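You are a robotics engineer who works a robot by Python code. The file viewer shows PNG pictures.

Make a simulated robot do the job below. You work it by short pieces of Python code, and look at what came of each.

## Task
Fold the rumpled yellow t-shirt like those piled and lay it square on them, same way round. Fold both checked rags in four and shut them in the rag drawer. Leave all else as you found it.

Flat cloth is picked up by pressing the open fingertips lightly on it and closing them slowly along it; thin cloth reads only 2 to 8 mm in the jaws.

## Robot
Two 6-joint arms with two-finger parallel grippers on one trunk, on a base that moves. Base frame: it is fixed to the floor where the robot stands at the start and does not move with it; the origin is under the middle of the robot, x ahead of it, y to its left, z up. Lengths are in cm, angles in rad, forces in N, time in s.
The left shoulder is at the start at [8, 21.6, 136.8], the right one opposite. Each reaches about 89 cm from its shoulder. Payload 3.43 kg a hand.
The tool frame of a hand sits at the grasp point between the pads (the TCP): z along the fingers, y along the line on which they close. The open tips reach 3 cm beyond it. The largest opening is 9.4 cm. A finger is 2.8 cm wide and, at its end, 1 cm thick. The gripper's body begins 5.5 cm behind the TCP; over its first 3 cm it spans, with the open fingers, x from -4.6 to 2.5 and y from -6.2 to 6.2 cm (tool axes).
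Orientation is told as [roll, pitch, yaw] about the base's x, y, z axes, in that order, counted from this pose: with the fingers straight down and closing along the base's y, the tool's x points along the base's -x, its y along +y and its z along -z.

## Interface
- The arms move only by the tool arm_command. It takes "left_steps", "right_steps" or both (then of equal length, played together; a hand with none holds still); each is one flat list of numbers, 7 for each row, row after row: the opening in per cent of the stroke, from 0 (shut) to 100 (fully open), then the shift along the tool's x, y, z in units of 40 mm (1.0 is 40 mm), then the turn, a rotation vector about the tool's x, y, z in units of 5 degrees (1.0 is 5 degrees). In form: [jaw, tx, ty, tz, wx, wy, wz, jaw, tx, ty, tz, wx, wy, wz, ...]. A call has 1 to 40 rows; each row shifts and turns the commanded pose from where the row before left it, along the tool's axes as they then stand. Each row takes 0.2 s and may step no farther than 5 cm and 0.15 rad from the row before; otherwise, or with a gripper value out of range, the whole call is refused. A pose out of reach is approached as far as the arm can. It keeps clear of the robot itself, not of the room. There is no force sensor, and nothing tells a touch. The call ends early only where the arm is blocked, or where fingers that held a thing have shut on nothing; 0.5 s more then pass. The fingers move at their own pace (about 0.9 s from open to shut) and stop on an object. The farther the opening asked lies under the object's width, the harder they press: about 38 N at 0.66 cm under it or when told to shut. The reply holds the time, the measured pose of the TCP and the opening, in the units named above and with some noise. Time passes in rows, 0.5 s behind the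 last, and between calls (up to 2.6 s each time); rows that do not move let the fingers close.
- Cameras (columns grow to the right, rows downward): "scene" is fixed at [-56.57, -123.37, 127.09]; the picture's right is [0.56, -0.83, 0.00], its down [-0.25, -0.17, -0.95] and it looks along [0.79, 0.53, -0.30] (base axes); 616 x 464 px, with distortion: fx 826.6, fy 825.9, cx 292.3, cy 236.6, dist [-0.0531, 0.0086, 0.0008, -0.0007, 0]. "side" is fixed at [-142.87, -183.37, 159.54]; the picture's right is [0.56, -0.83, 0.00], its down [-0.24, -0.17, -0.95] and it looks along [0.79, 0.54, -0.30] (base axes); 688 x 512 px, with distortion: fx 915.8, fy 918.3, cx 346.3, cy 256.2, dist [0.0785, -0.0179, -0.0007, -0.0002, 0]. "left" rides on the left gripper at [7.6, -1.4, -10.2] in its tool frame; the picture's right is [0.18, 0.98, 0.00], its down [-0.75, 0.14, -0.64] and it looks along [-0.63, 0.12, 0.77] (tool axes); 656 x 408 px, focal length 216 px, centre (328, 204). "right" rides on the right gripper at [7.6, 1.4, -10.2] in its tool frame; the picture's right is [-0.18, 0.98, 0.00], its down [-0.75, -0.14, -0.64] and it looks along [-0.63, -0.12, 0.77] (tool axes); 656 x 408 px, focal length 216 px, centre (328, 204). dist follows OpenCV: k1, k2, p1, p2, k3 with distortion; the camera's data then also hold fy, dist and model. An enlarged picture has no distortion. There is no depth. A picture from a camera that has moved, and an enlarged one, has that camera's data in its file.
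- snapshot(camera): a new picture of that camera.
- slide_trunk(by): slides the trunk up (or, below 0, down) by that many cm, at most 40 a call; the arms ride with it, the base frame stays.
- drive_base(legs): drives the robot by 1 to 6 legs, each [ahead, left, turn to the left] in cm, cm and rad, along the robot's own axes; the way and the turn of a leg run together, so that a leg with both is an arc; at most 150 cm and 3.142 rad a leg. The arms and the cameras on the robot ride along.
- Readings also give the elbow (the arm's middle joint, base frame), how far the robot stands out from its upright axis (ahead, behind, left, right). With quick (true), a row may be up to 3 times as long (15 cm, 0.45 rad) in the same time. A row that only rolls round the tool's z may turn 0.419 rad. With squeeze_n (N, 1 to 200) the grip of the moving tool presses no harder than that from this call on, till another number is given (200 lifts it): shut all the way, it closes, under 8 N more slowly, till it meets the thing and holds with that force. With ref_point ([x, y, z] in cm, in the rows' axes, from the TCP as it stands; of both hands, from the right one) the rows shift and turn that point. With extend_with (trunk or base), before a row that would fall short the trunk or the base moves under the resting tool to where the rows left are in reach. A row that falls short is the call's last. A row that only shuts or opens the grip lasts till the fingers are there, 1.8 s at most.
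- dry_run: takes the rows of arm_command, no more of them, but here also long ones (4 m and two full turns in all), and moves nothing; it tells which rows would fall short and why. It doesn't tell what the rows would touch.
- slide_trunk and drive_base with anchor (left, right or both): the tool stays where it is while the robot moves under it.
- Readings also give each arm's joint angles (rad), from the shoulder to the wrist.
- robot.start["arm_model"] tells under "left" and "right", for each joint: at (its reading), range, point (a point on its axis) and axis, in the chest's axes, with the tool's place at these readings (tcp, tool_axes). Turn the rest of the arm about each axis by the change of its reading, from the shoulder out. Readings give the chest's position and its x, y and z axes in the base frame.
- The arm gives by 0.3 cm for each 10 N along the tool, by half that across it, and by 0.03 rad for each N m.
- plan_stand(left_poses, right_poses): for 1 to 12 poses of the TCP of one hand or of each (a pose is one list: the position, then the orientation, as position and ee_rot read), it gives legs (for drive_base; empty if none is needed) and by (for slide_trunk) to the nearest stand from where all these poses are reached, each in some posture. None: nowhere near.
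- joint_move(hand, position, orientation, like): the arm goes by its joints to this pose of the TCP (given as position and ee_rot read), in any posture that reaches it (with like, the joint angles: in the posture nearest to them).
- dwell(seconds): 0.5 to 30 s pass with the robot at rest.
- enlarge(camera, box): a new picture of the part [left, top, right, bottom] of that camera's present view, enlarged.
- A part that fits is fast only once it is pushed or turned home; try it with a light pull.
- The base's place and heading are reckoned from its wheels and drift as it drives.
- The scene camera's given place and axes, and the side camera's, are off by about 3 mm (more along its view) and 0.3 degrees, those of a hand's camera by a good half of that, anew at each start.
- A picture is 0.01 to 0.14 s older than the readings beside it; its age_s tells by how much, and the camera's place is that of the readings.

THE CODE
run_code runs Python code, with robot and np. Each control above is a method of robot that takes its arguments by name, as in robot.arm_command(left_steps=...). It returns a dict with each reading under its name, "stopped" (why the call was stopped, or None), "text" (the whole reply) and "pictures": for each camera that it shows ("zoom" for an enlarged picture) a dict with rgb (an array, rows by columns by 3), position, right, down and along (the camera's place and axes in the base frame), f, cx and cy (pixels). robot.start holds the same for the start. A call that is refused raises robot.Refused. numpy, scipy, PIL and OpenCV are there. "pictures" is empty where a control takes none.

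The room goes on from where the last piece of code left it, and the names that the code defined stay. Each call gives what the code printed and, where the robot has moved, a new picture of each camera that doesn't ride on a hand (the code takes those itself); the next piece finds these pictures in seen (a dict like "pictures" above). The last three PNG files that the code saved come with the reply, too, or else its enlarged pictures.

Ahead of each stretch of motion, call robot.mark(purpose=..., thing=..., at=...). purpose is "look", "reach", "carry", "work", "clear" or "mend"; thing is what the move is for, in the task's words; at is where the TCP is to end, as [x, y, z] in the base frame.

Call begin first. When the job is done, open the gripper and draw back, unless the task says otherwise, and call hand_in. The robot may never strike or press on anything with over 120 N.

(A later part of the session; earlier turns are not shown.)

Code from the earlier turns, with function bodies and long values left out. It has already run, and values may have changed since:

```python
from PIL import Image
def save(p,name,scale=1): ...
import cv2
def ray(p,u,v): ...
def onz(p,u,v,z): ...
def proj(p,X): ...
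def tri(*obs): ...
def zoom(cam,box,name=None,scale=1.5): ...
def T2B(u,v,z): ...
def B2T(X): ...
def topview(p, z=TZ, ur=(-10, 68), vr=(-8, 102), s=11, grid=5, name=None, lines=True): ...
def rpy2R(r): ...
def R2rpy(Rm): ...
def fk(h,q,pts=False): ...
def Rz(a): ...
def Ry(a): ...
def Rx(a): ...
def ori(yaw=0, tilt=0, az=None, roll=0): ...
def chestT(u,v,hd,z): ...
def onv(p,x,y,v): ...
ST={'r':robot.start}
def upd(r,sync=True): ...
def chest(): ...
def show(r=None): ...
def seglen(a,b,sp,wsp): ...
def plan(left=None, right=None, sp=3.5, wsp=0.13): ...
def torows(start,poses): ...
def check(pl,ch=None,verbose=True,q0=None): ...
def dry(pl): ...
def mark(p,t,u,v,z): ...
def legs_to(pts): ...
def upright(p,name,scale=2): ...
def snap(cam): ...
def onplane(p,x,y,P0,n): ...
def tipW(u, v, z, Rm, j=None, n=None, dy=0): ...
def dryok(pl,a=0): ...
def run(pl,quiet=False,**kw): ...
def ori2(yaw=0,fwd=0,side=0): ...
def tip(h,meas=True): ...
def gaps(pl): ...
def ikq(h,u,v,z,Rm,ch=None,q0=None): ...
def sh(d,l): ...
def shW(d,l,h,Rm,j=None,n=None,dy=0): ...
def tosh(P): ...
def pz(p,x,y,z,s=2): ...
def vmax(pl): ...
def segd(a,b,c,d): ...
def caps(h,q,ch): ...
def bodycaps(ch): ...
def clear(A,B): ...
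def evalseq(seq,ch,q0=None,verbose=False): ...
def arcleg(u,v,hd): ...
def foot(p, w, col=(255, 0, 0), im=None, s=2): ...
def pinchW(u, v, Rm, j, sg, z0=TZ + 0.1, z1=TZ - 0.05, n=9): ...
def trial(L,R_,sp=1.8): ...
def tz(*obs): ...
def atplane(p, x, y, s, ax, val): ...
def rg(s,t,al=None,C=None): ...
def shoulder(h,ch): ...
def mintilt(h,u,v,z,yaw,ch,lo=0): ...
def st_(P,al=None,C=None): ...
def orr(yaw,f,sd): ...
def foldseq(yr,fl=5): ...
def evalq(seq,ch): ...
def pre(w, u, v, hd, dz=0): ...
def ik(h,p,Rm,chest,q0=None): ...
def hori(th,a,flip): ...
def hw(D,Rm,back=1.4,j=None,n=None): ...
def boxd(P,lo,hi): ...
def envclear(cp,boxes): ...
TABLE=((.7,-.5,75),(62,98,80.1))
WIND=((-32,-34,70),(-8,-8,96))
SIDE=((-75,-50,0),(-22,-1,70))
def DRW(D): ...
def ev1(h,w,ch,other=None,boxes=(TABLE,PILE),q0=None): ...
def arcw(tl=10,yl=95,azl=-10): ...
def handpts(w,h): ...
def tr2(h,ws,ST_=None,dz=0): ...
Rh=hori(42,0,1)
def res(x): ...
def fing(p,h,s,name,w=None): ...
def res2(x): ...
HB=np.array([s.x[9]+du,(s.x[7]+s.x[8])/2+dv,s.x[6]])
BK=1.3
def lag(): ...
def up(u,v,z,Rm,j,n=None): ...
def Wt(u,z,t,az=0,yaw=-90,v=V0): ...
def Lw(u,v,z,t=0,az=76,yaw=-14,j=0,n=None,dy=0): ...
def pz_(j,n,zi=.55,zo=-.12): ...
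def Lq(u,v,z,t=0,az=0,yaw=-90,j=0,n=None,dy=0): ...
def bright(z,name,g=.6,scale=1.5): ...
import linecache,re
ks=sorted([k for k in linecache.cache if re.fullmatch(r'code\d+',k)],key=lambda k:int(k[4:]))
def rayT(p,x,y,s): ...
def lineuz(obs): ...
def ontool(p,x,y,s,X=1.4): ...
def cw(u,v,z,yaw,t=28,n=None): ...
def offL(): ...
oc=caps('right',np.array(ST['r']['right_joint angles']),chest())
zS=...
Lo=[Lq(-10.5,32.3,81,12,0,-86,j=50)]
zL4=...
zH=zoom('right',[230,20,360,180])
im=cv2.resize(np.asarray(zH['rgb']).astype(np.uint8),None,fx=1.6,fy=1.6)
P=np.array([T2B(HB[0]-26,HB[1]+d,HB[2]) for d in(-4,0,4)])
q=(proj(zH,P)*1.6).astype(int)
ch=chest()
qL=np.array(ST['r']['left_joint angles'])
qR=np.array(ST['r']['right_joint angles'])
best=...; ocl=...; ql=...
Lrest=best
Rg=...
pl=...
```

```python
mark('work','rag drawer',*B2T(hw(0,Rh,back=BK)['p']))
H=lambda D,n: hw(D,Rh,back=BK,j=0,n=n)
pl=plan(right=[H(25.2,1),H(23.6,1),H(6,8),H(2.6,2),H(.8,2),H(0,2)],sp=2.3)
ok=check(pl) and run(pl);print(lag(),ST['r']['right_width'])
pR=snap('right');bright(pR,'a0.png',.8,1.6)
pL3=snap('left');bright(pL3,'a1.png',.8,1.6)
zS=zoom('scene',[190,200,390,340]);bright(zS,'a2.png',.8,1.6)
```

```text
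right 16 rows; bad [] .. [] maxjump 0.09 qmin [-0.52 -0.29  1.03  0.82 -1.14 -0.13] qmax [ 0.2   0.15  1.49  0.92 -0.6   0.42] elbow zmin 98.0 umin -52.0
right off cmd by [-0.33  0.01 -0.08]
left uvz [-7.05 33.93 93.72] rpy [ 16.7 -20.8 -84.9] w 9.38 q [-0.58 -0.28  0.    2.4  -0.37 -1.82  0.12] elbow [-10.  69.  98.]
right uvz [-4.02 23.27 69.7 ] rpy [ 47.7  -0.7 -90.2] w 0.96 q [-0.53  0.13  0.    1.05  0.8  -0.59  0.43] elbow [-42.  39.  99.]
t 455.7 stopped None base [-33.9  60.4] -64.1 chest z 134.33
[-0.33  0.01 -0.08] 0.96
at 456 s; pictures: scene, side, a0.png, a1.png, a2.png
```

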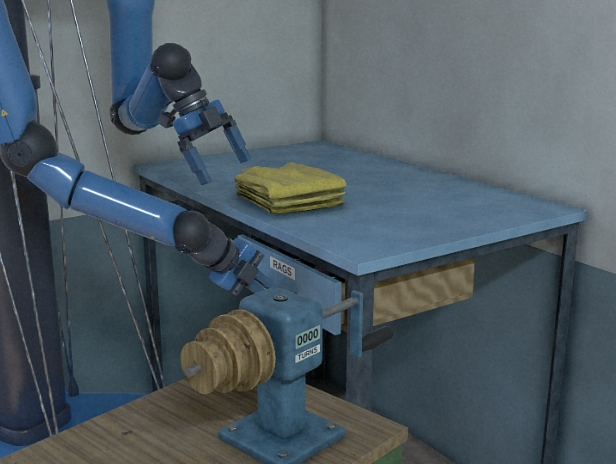

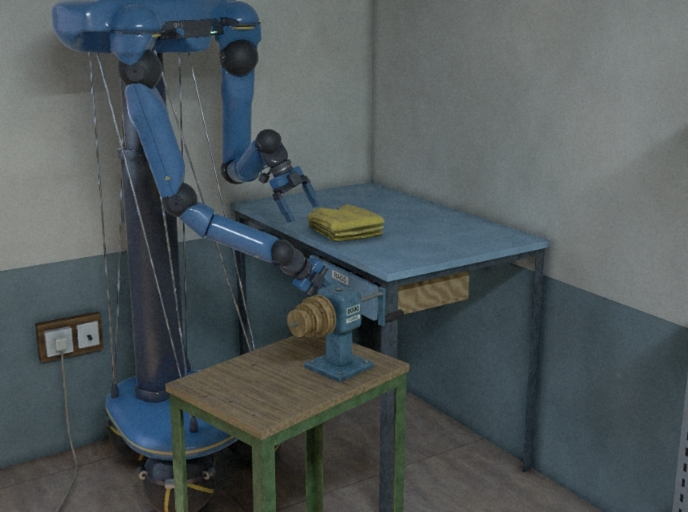

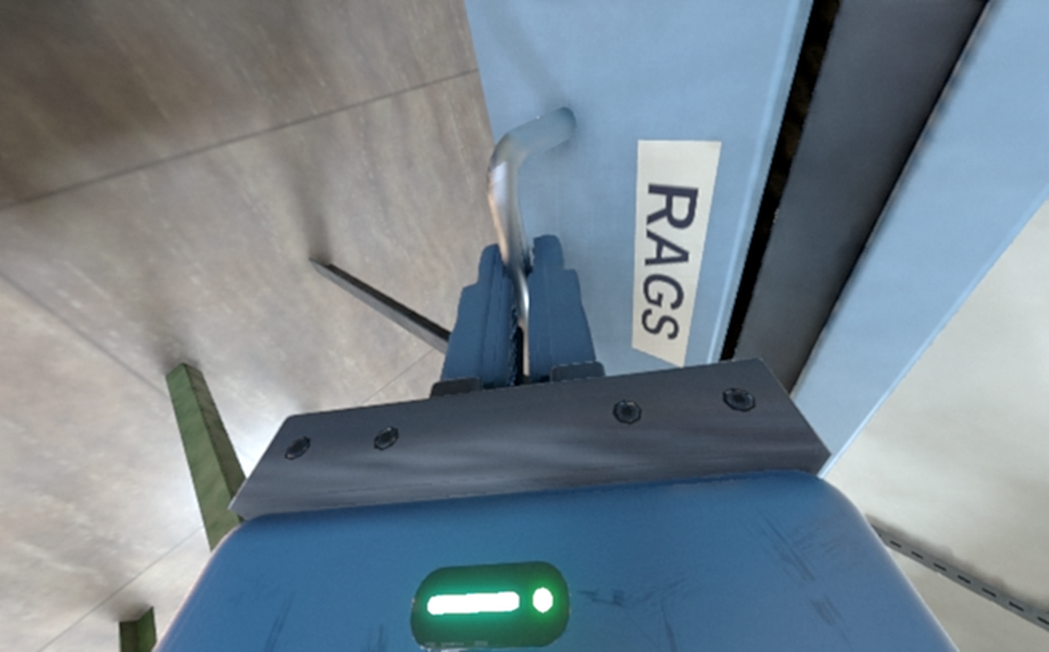

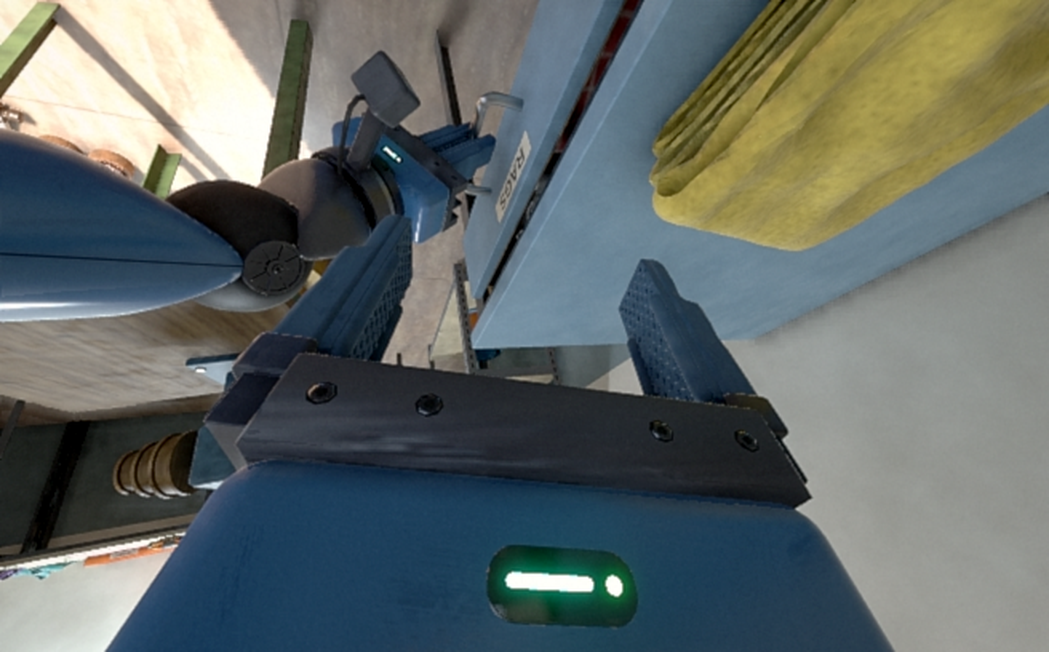

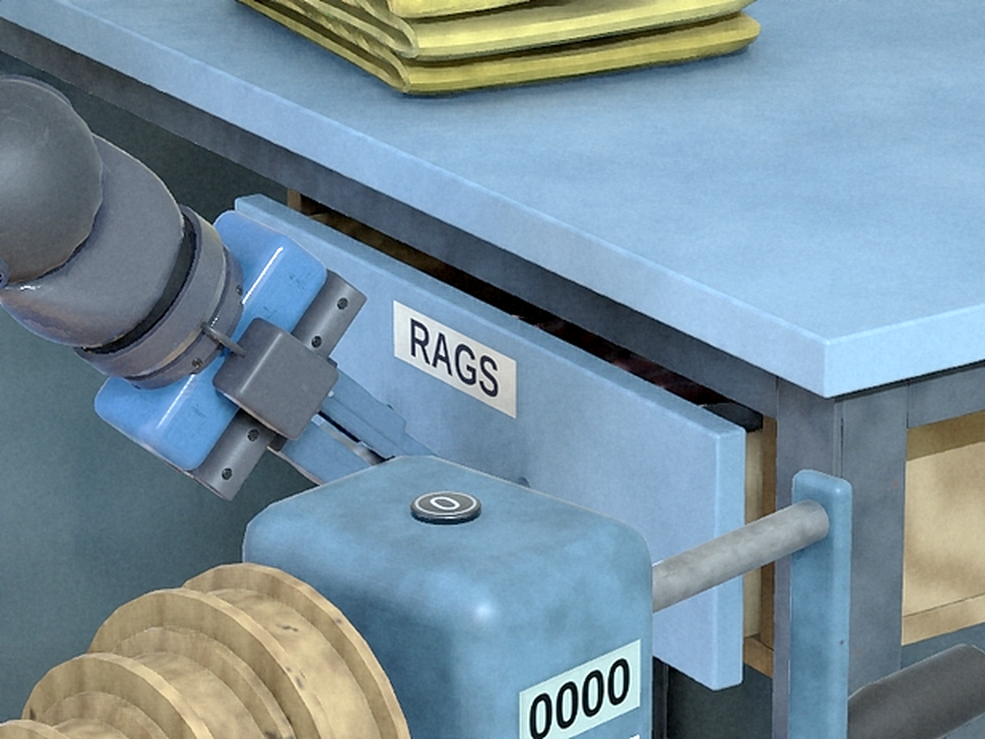

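```python
Dn=0;ok=True
while ok and lag()[0]>-.62 and Dn>-3.1:
    Dn-=.5;ok=run(plan(right=[H(Dn,1)]),quiet=True);print(Dn,lag(),B2T(ST['r']['right_position']).round(2),ST['r']['right_width'])
p0=robot.start['pictures']['scene'];pS=snap('scene')
a=np.asarray(p0['rgb'])[215:345,215:400];b=np.asarray(pS['rgb'])[215:345,215:400]
Image.fromarray(np.vstack([a,b]).astype(np.uint8)).resize((185*5,260*5),Image.LANCZOS).save('a0.png')
zS=zoom('scene',[290,245,390,345]);bright(zS,'a2.png',.7,1.6)
```

```text
right off cmd by [-0.46  0.01 -0.09]
-0.5 [-0.46  0.01 -0.09] [-3.66 23.27 69.69] 0.96
right off cmd by [-0.95  0.   -0.08]
-1.0 [-0.95  0.   -0.08] [-3.64 23.26 69.7 ] 0.96
at 457 s; pictures: scene, side, a0.png, a2.png
```

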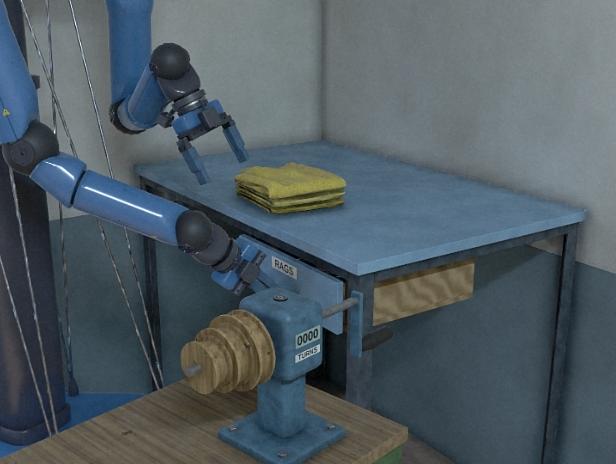

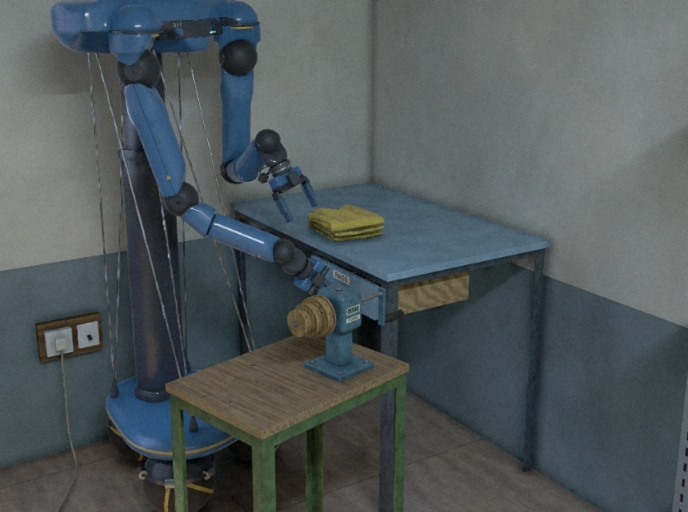

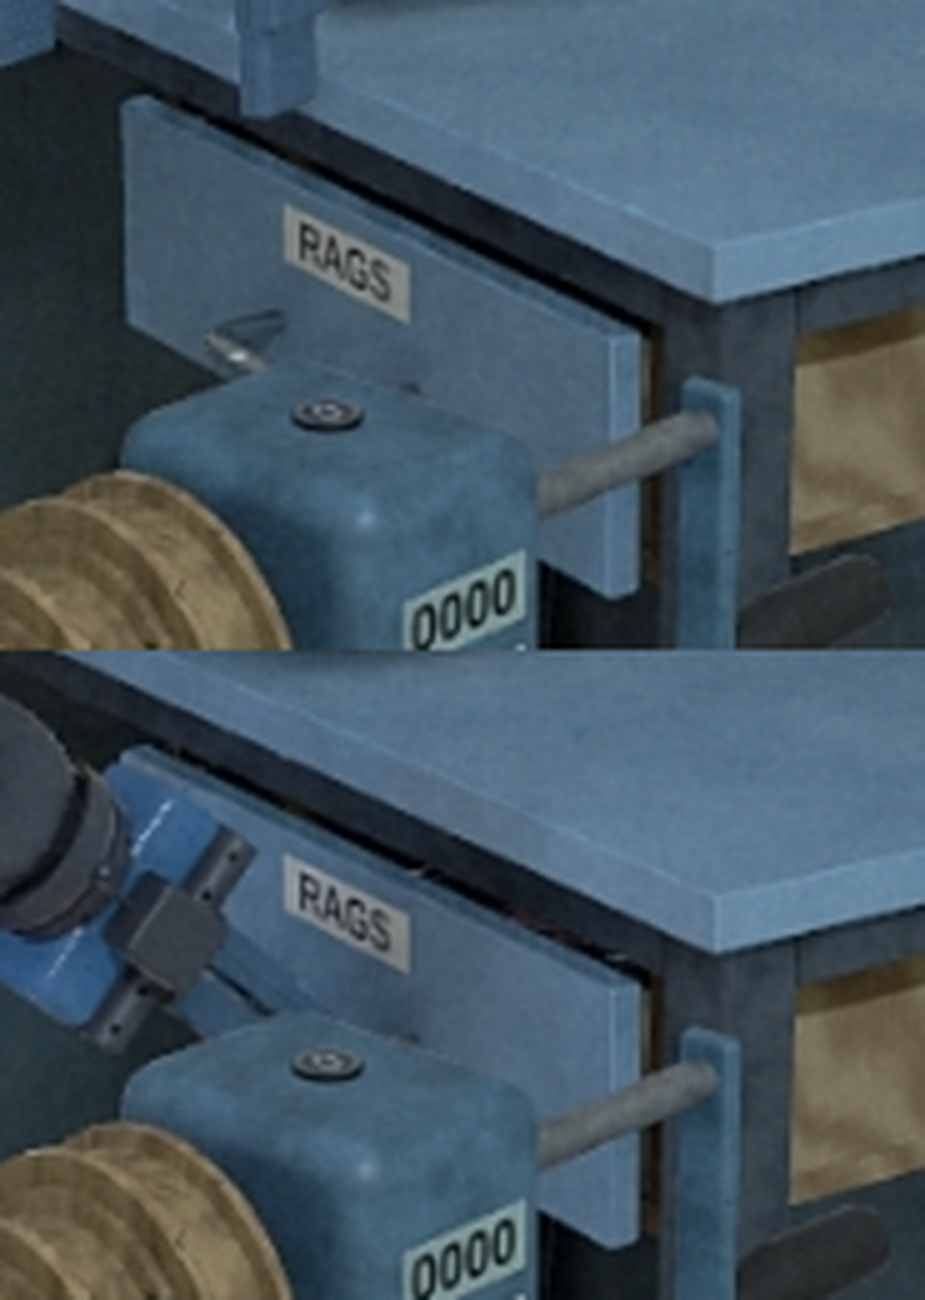

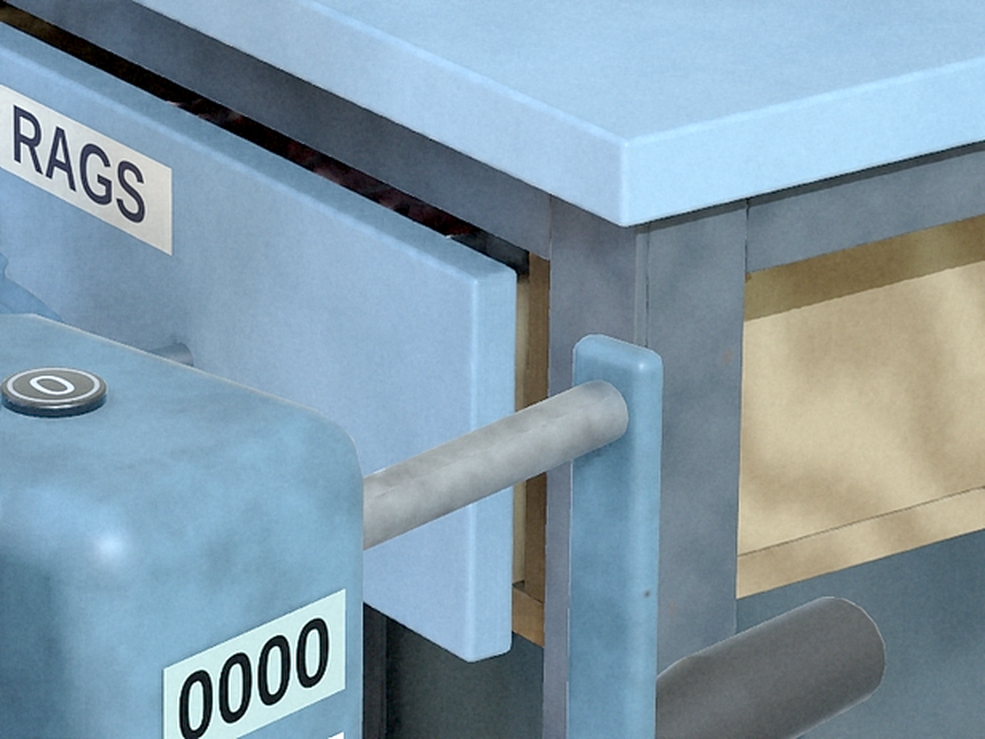

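```python
Rr=[hw(-.15,Rh,back=BK,j=0,n=1),hw(-.1,Rh,back=BK,j=28,n=2),dict(p=None,R=None,j=28,n=2),hw(.4,Rh,back=4.8,j=28,n=2),hw(5,Rh,back=9,j=65),hw(11,Rh,back=13,j=100)]
ch=chest();ocl=caps('left',np.array(ST['r']['left_joint angles']),ch)
for w in Rr[3:]: print(ev1('right',w,ch,ocl,boxes=(TABLE,WIND,SIDE),q0=np.array(ST['r']['right_joint angles'])),B2T(w['p']).round(1))
pl=plan(right=Rr,sp=3.2)
mark('clear','rag drawer',*B2T(Rr[-1]['p']))
if check(pl) and run(pl):
    pS=snap('scene');pD=snap('side')
    a=np.asarray(p0['rgb'])[130:400,130:600];b=np.asarray(pS['rgb'])[130:400,130:600]
    Image.fromarray(np.vstack([a,b]).astype(np.uint8)).resize((470*2+200,540*2+230),Image.LANCZOS).save('a0.png')
    zS=zoom('scene',[220,145,365,230]);bright(zS,'a1.png',.9,1.8)
    pR=snap('right');bright(pR,'a2.png',.8,1.6)
```

```text
0.0 [-0.48, 0.04, 1.25, 0.75, -0.71, 0.49] body -0.1 env 12.6 arms 9.5 [-6.7 23.3 72.1]
0.0 [-0.32, -0.15, 1.54, 0.75, -0.89, 0.43] body 0.8 env 20.5 arms 12.2 [-14.4  23.3  74.9]
0.0 [-0.04, -0.31, 1.77, 0.81, -1.13, 0.26] body 3.5 env 24.7 arms 16.3 [-23.4  23.3  77.6]
right 13 rows; bad [] .. [] maxjump 0.12 qmin [-0.53 -0.31  1.02  0.74 -1.13  0.26] qmax [-0.04  0.16  1.77  0.82 -0.59  0.49] elbow zmin 98.0 umin -53.0
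left uvz [-7.02 33.87 93.66] rpy [ 16.6 -20.7 -84.9] w 9.38 q [-0.58 -0.28  0.    2.4  -0.37 -1.82  0.12] elbow [-10.  69.  98.]
right uvz [-23.39  23.22  77.59] rpy [ 48.2   0.1 -90.1] w 9.4 q [-0.03 -0.32  0.    1.77  0.82 -1.13  0.24] elbow [-53.  51.  99.]
t 460.2 stopped None base [-33.9  60.4] -64.1 chest z 134.33
at 460 s; pictures: scene, side, a0.png, a1.png, a2.png
```

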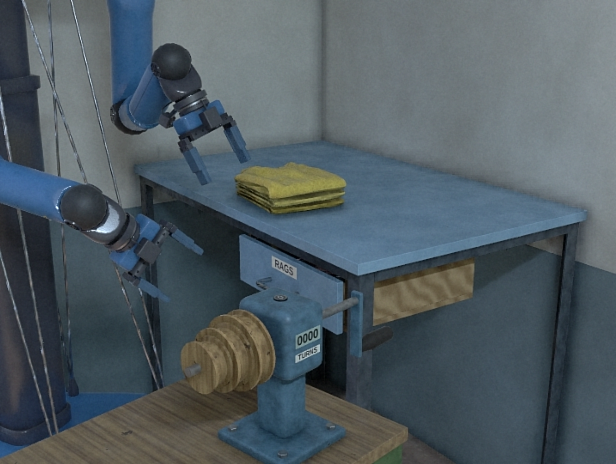

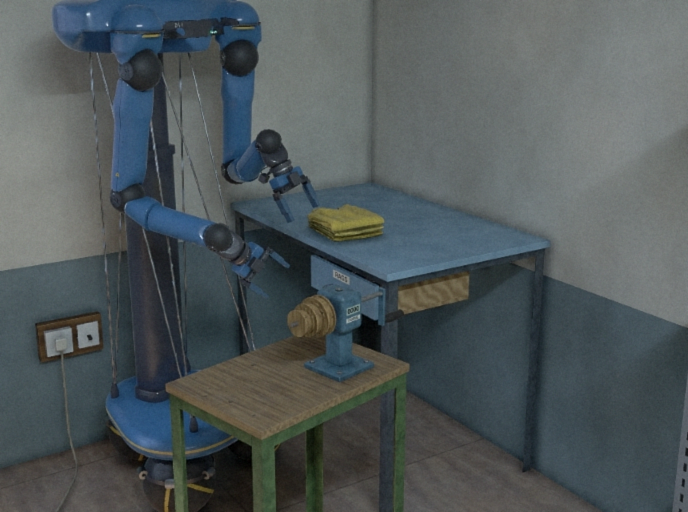

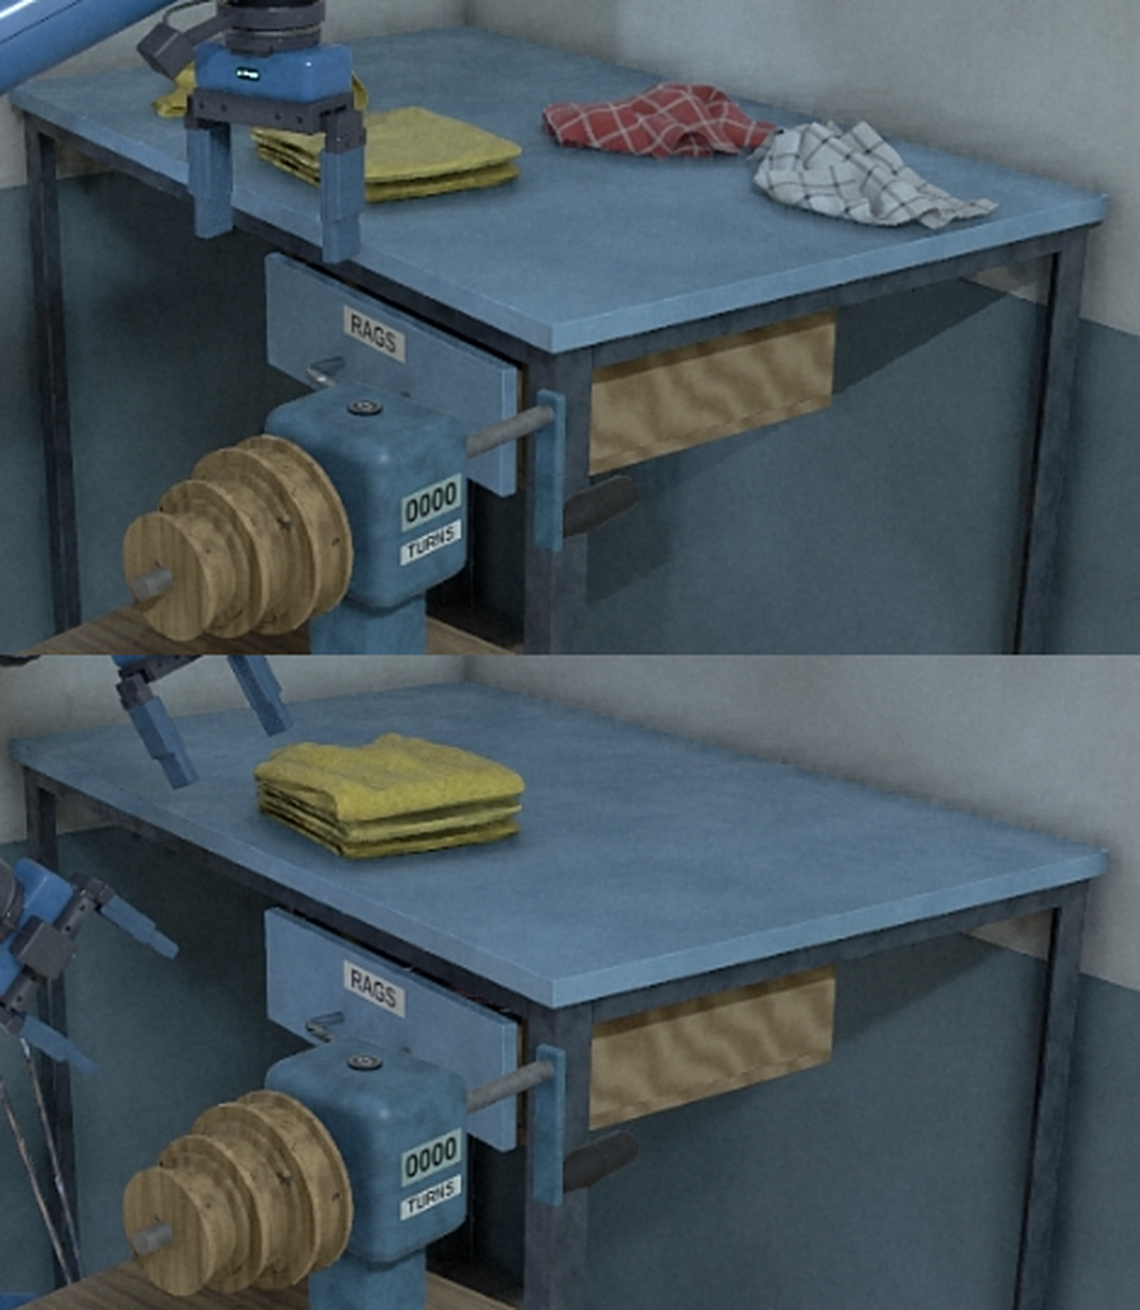

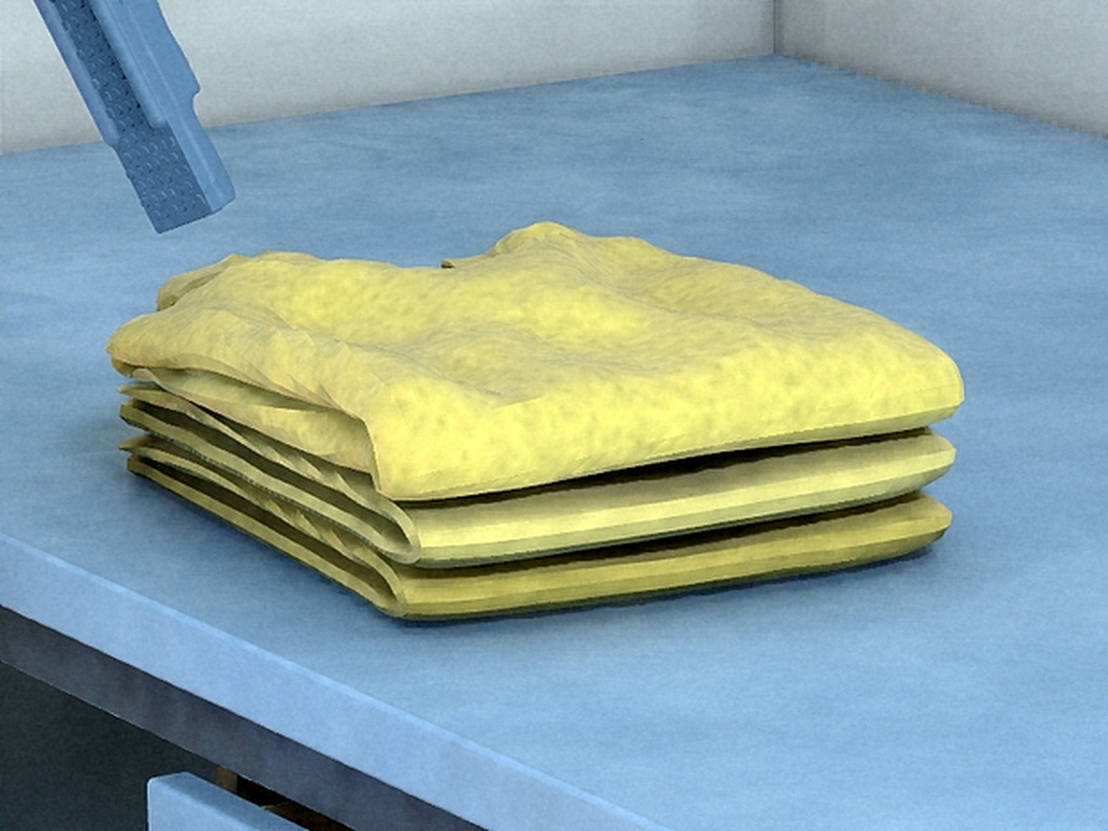

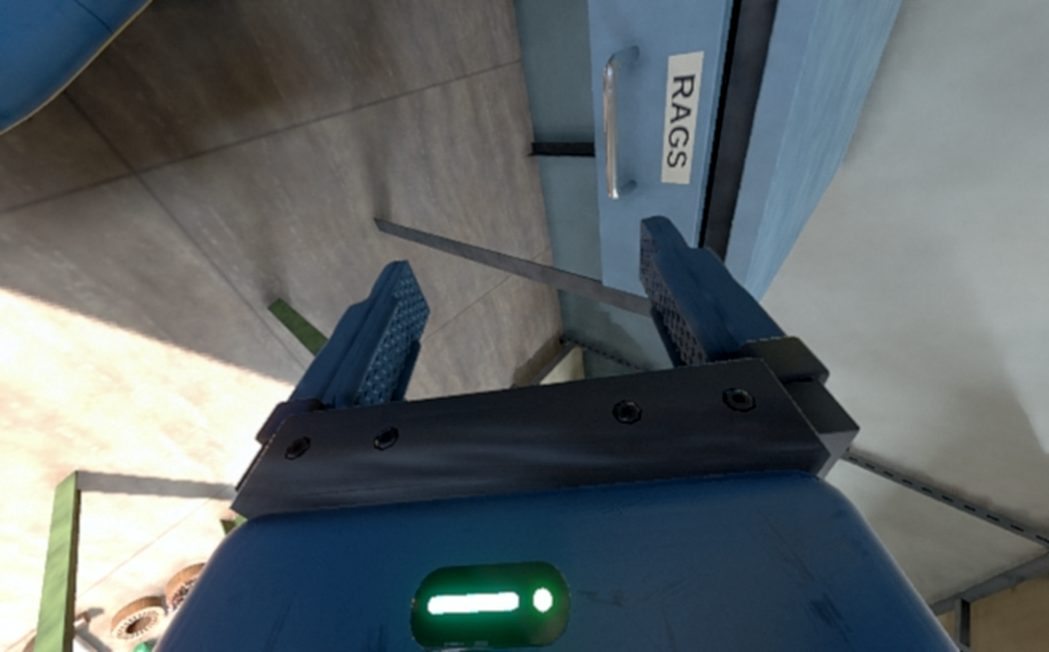

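```python
ch=chest();ocr=caps('right',np.array(ST['r']['right_joint angles']),ch);qL=np.array(ST['r']['left_joint angles']);best=None
for c in [(-14,30,93,30,-55,-84),(-13,30,94,32,-55,-84),(-12,30,93,30,-55,-84)]:
    w=Lq(*c,j=100);ql,e=ik('left',w['p'],w['R'],ch,qL);cl=clear(caps('left',ql,ch),ocr);okk=tr2('left',[w])[0]
    print(c,ev1('left',w,ch,ocr,q0=qL),okk)
    if best is None and e<.1 and cl>7 and okk: best=w
if best is not None:
    mark('clear','yellow t-shirt',*B2T(best['p']))
    pl=plan(left=[best],sp=3)
    if check(pl): run(pl)
d0=np.asarray(robot.start['pictures']['side']['rgb']);d1=np.asarray(snap('side')['rgb'])
Image.fromarray(np.hstack([d0,d1]).astype(np.uint8)).save('a0.png')
```

```text
(-14, 30, 93, 30, -55, -84) 0.0 [-0.86, -0.18, 2.37, -0.46, -1.86, 0.31] body -1.7 env 14.6 arms 11.3 True
(-13, 30, 94, 32, -55, -84) 0.0 [-0.85, -0.19, 2.4, -0.48, -1.85, 0.28] body -1.3 env 14.6 arms 12.5 True
(-12, 30, 93, 30, -55, -84) 0.0 [-0.79, -0.2, 2.39, -0.43, -1.83, 0.25] body -0.7 env 14.7 arms 12.9 True
left 3 rows; bad [] .. [] maxjump 0.1 qmin [-0.86 -0.25  2.37 -0.46 -1.86  0.18] qmax [-0.67 -0.18  2.4  -0.39 -1.83  0.31] elbow zmin 98.0 umin -10.0
left uvz [-14.99  31.15  95.58] rpy [ 16.  -26.  -87.3] w 9.38 q [-0.87 -0.18  0.    2.36 -0.47 -1.87  0.32] elbow [-10.  65.  98.]
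right uvz [-23.46  23.22  77.58] rpy [ 48.2   0.1 -90.1] w 9.4 q [-0.03 -0.32  0.    1.77  0.82 -1.13  0.24] elbow [-53.  51.  99.]
t 461.3 stopped None base [-33.9  60.4] -64.1 chest z 134.33
at 461 s; pictures: scene, side, a0.png
```

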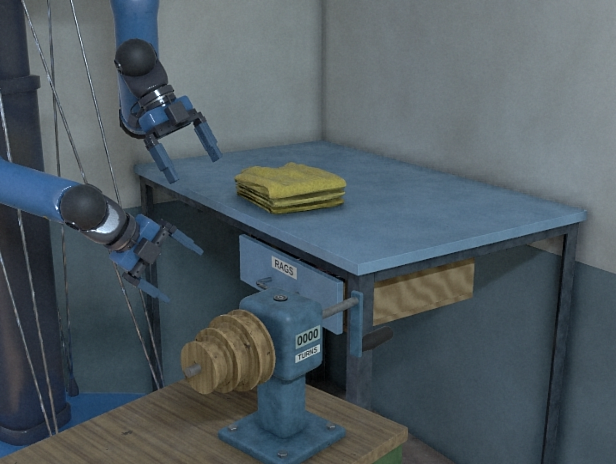

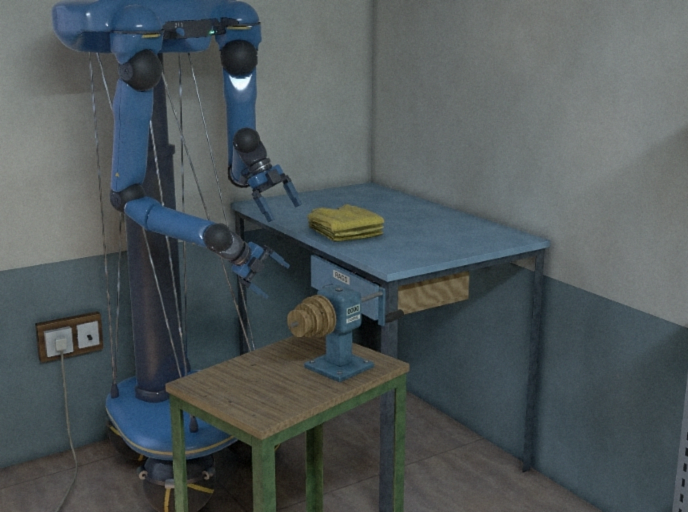

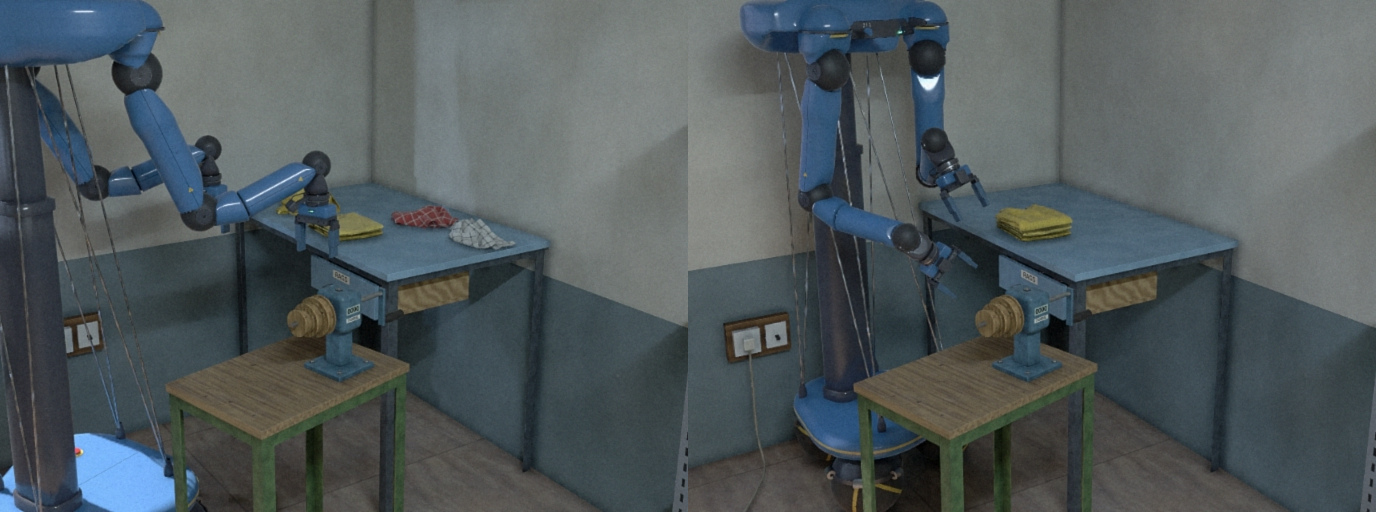

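Request:
hand_in()

```text
Handed in.
```

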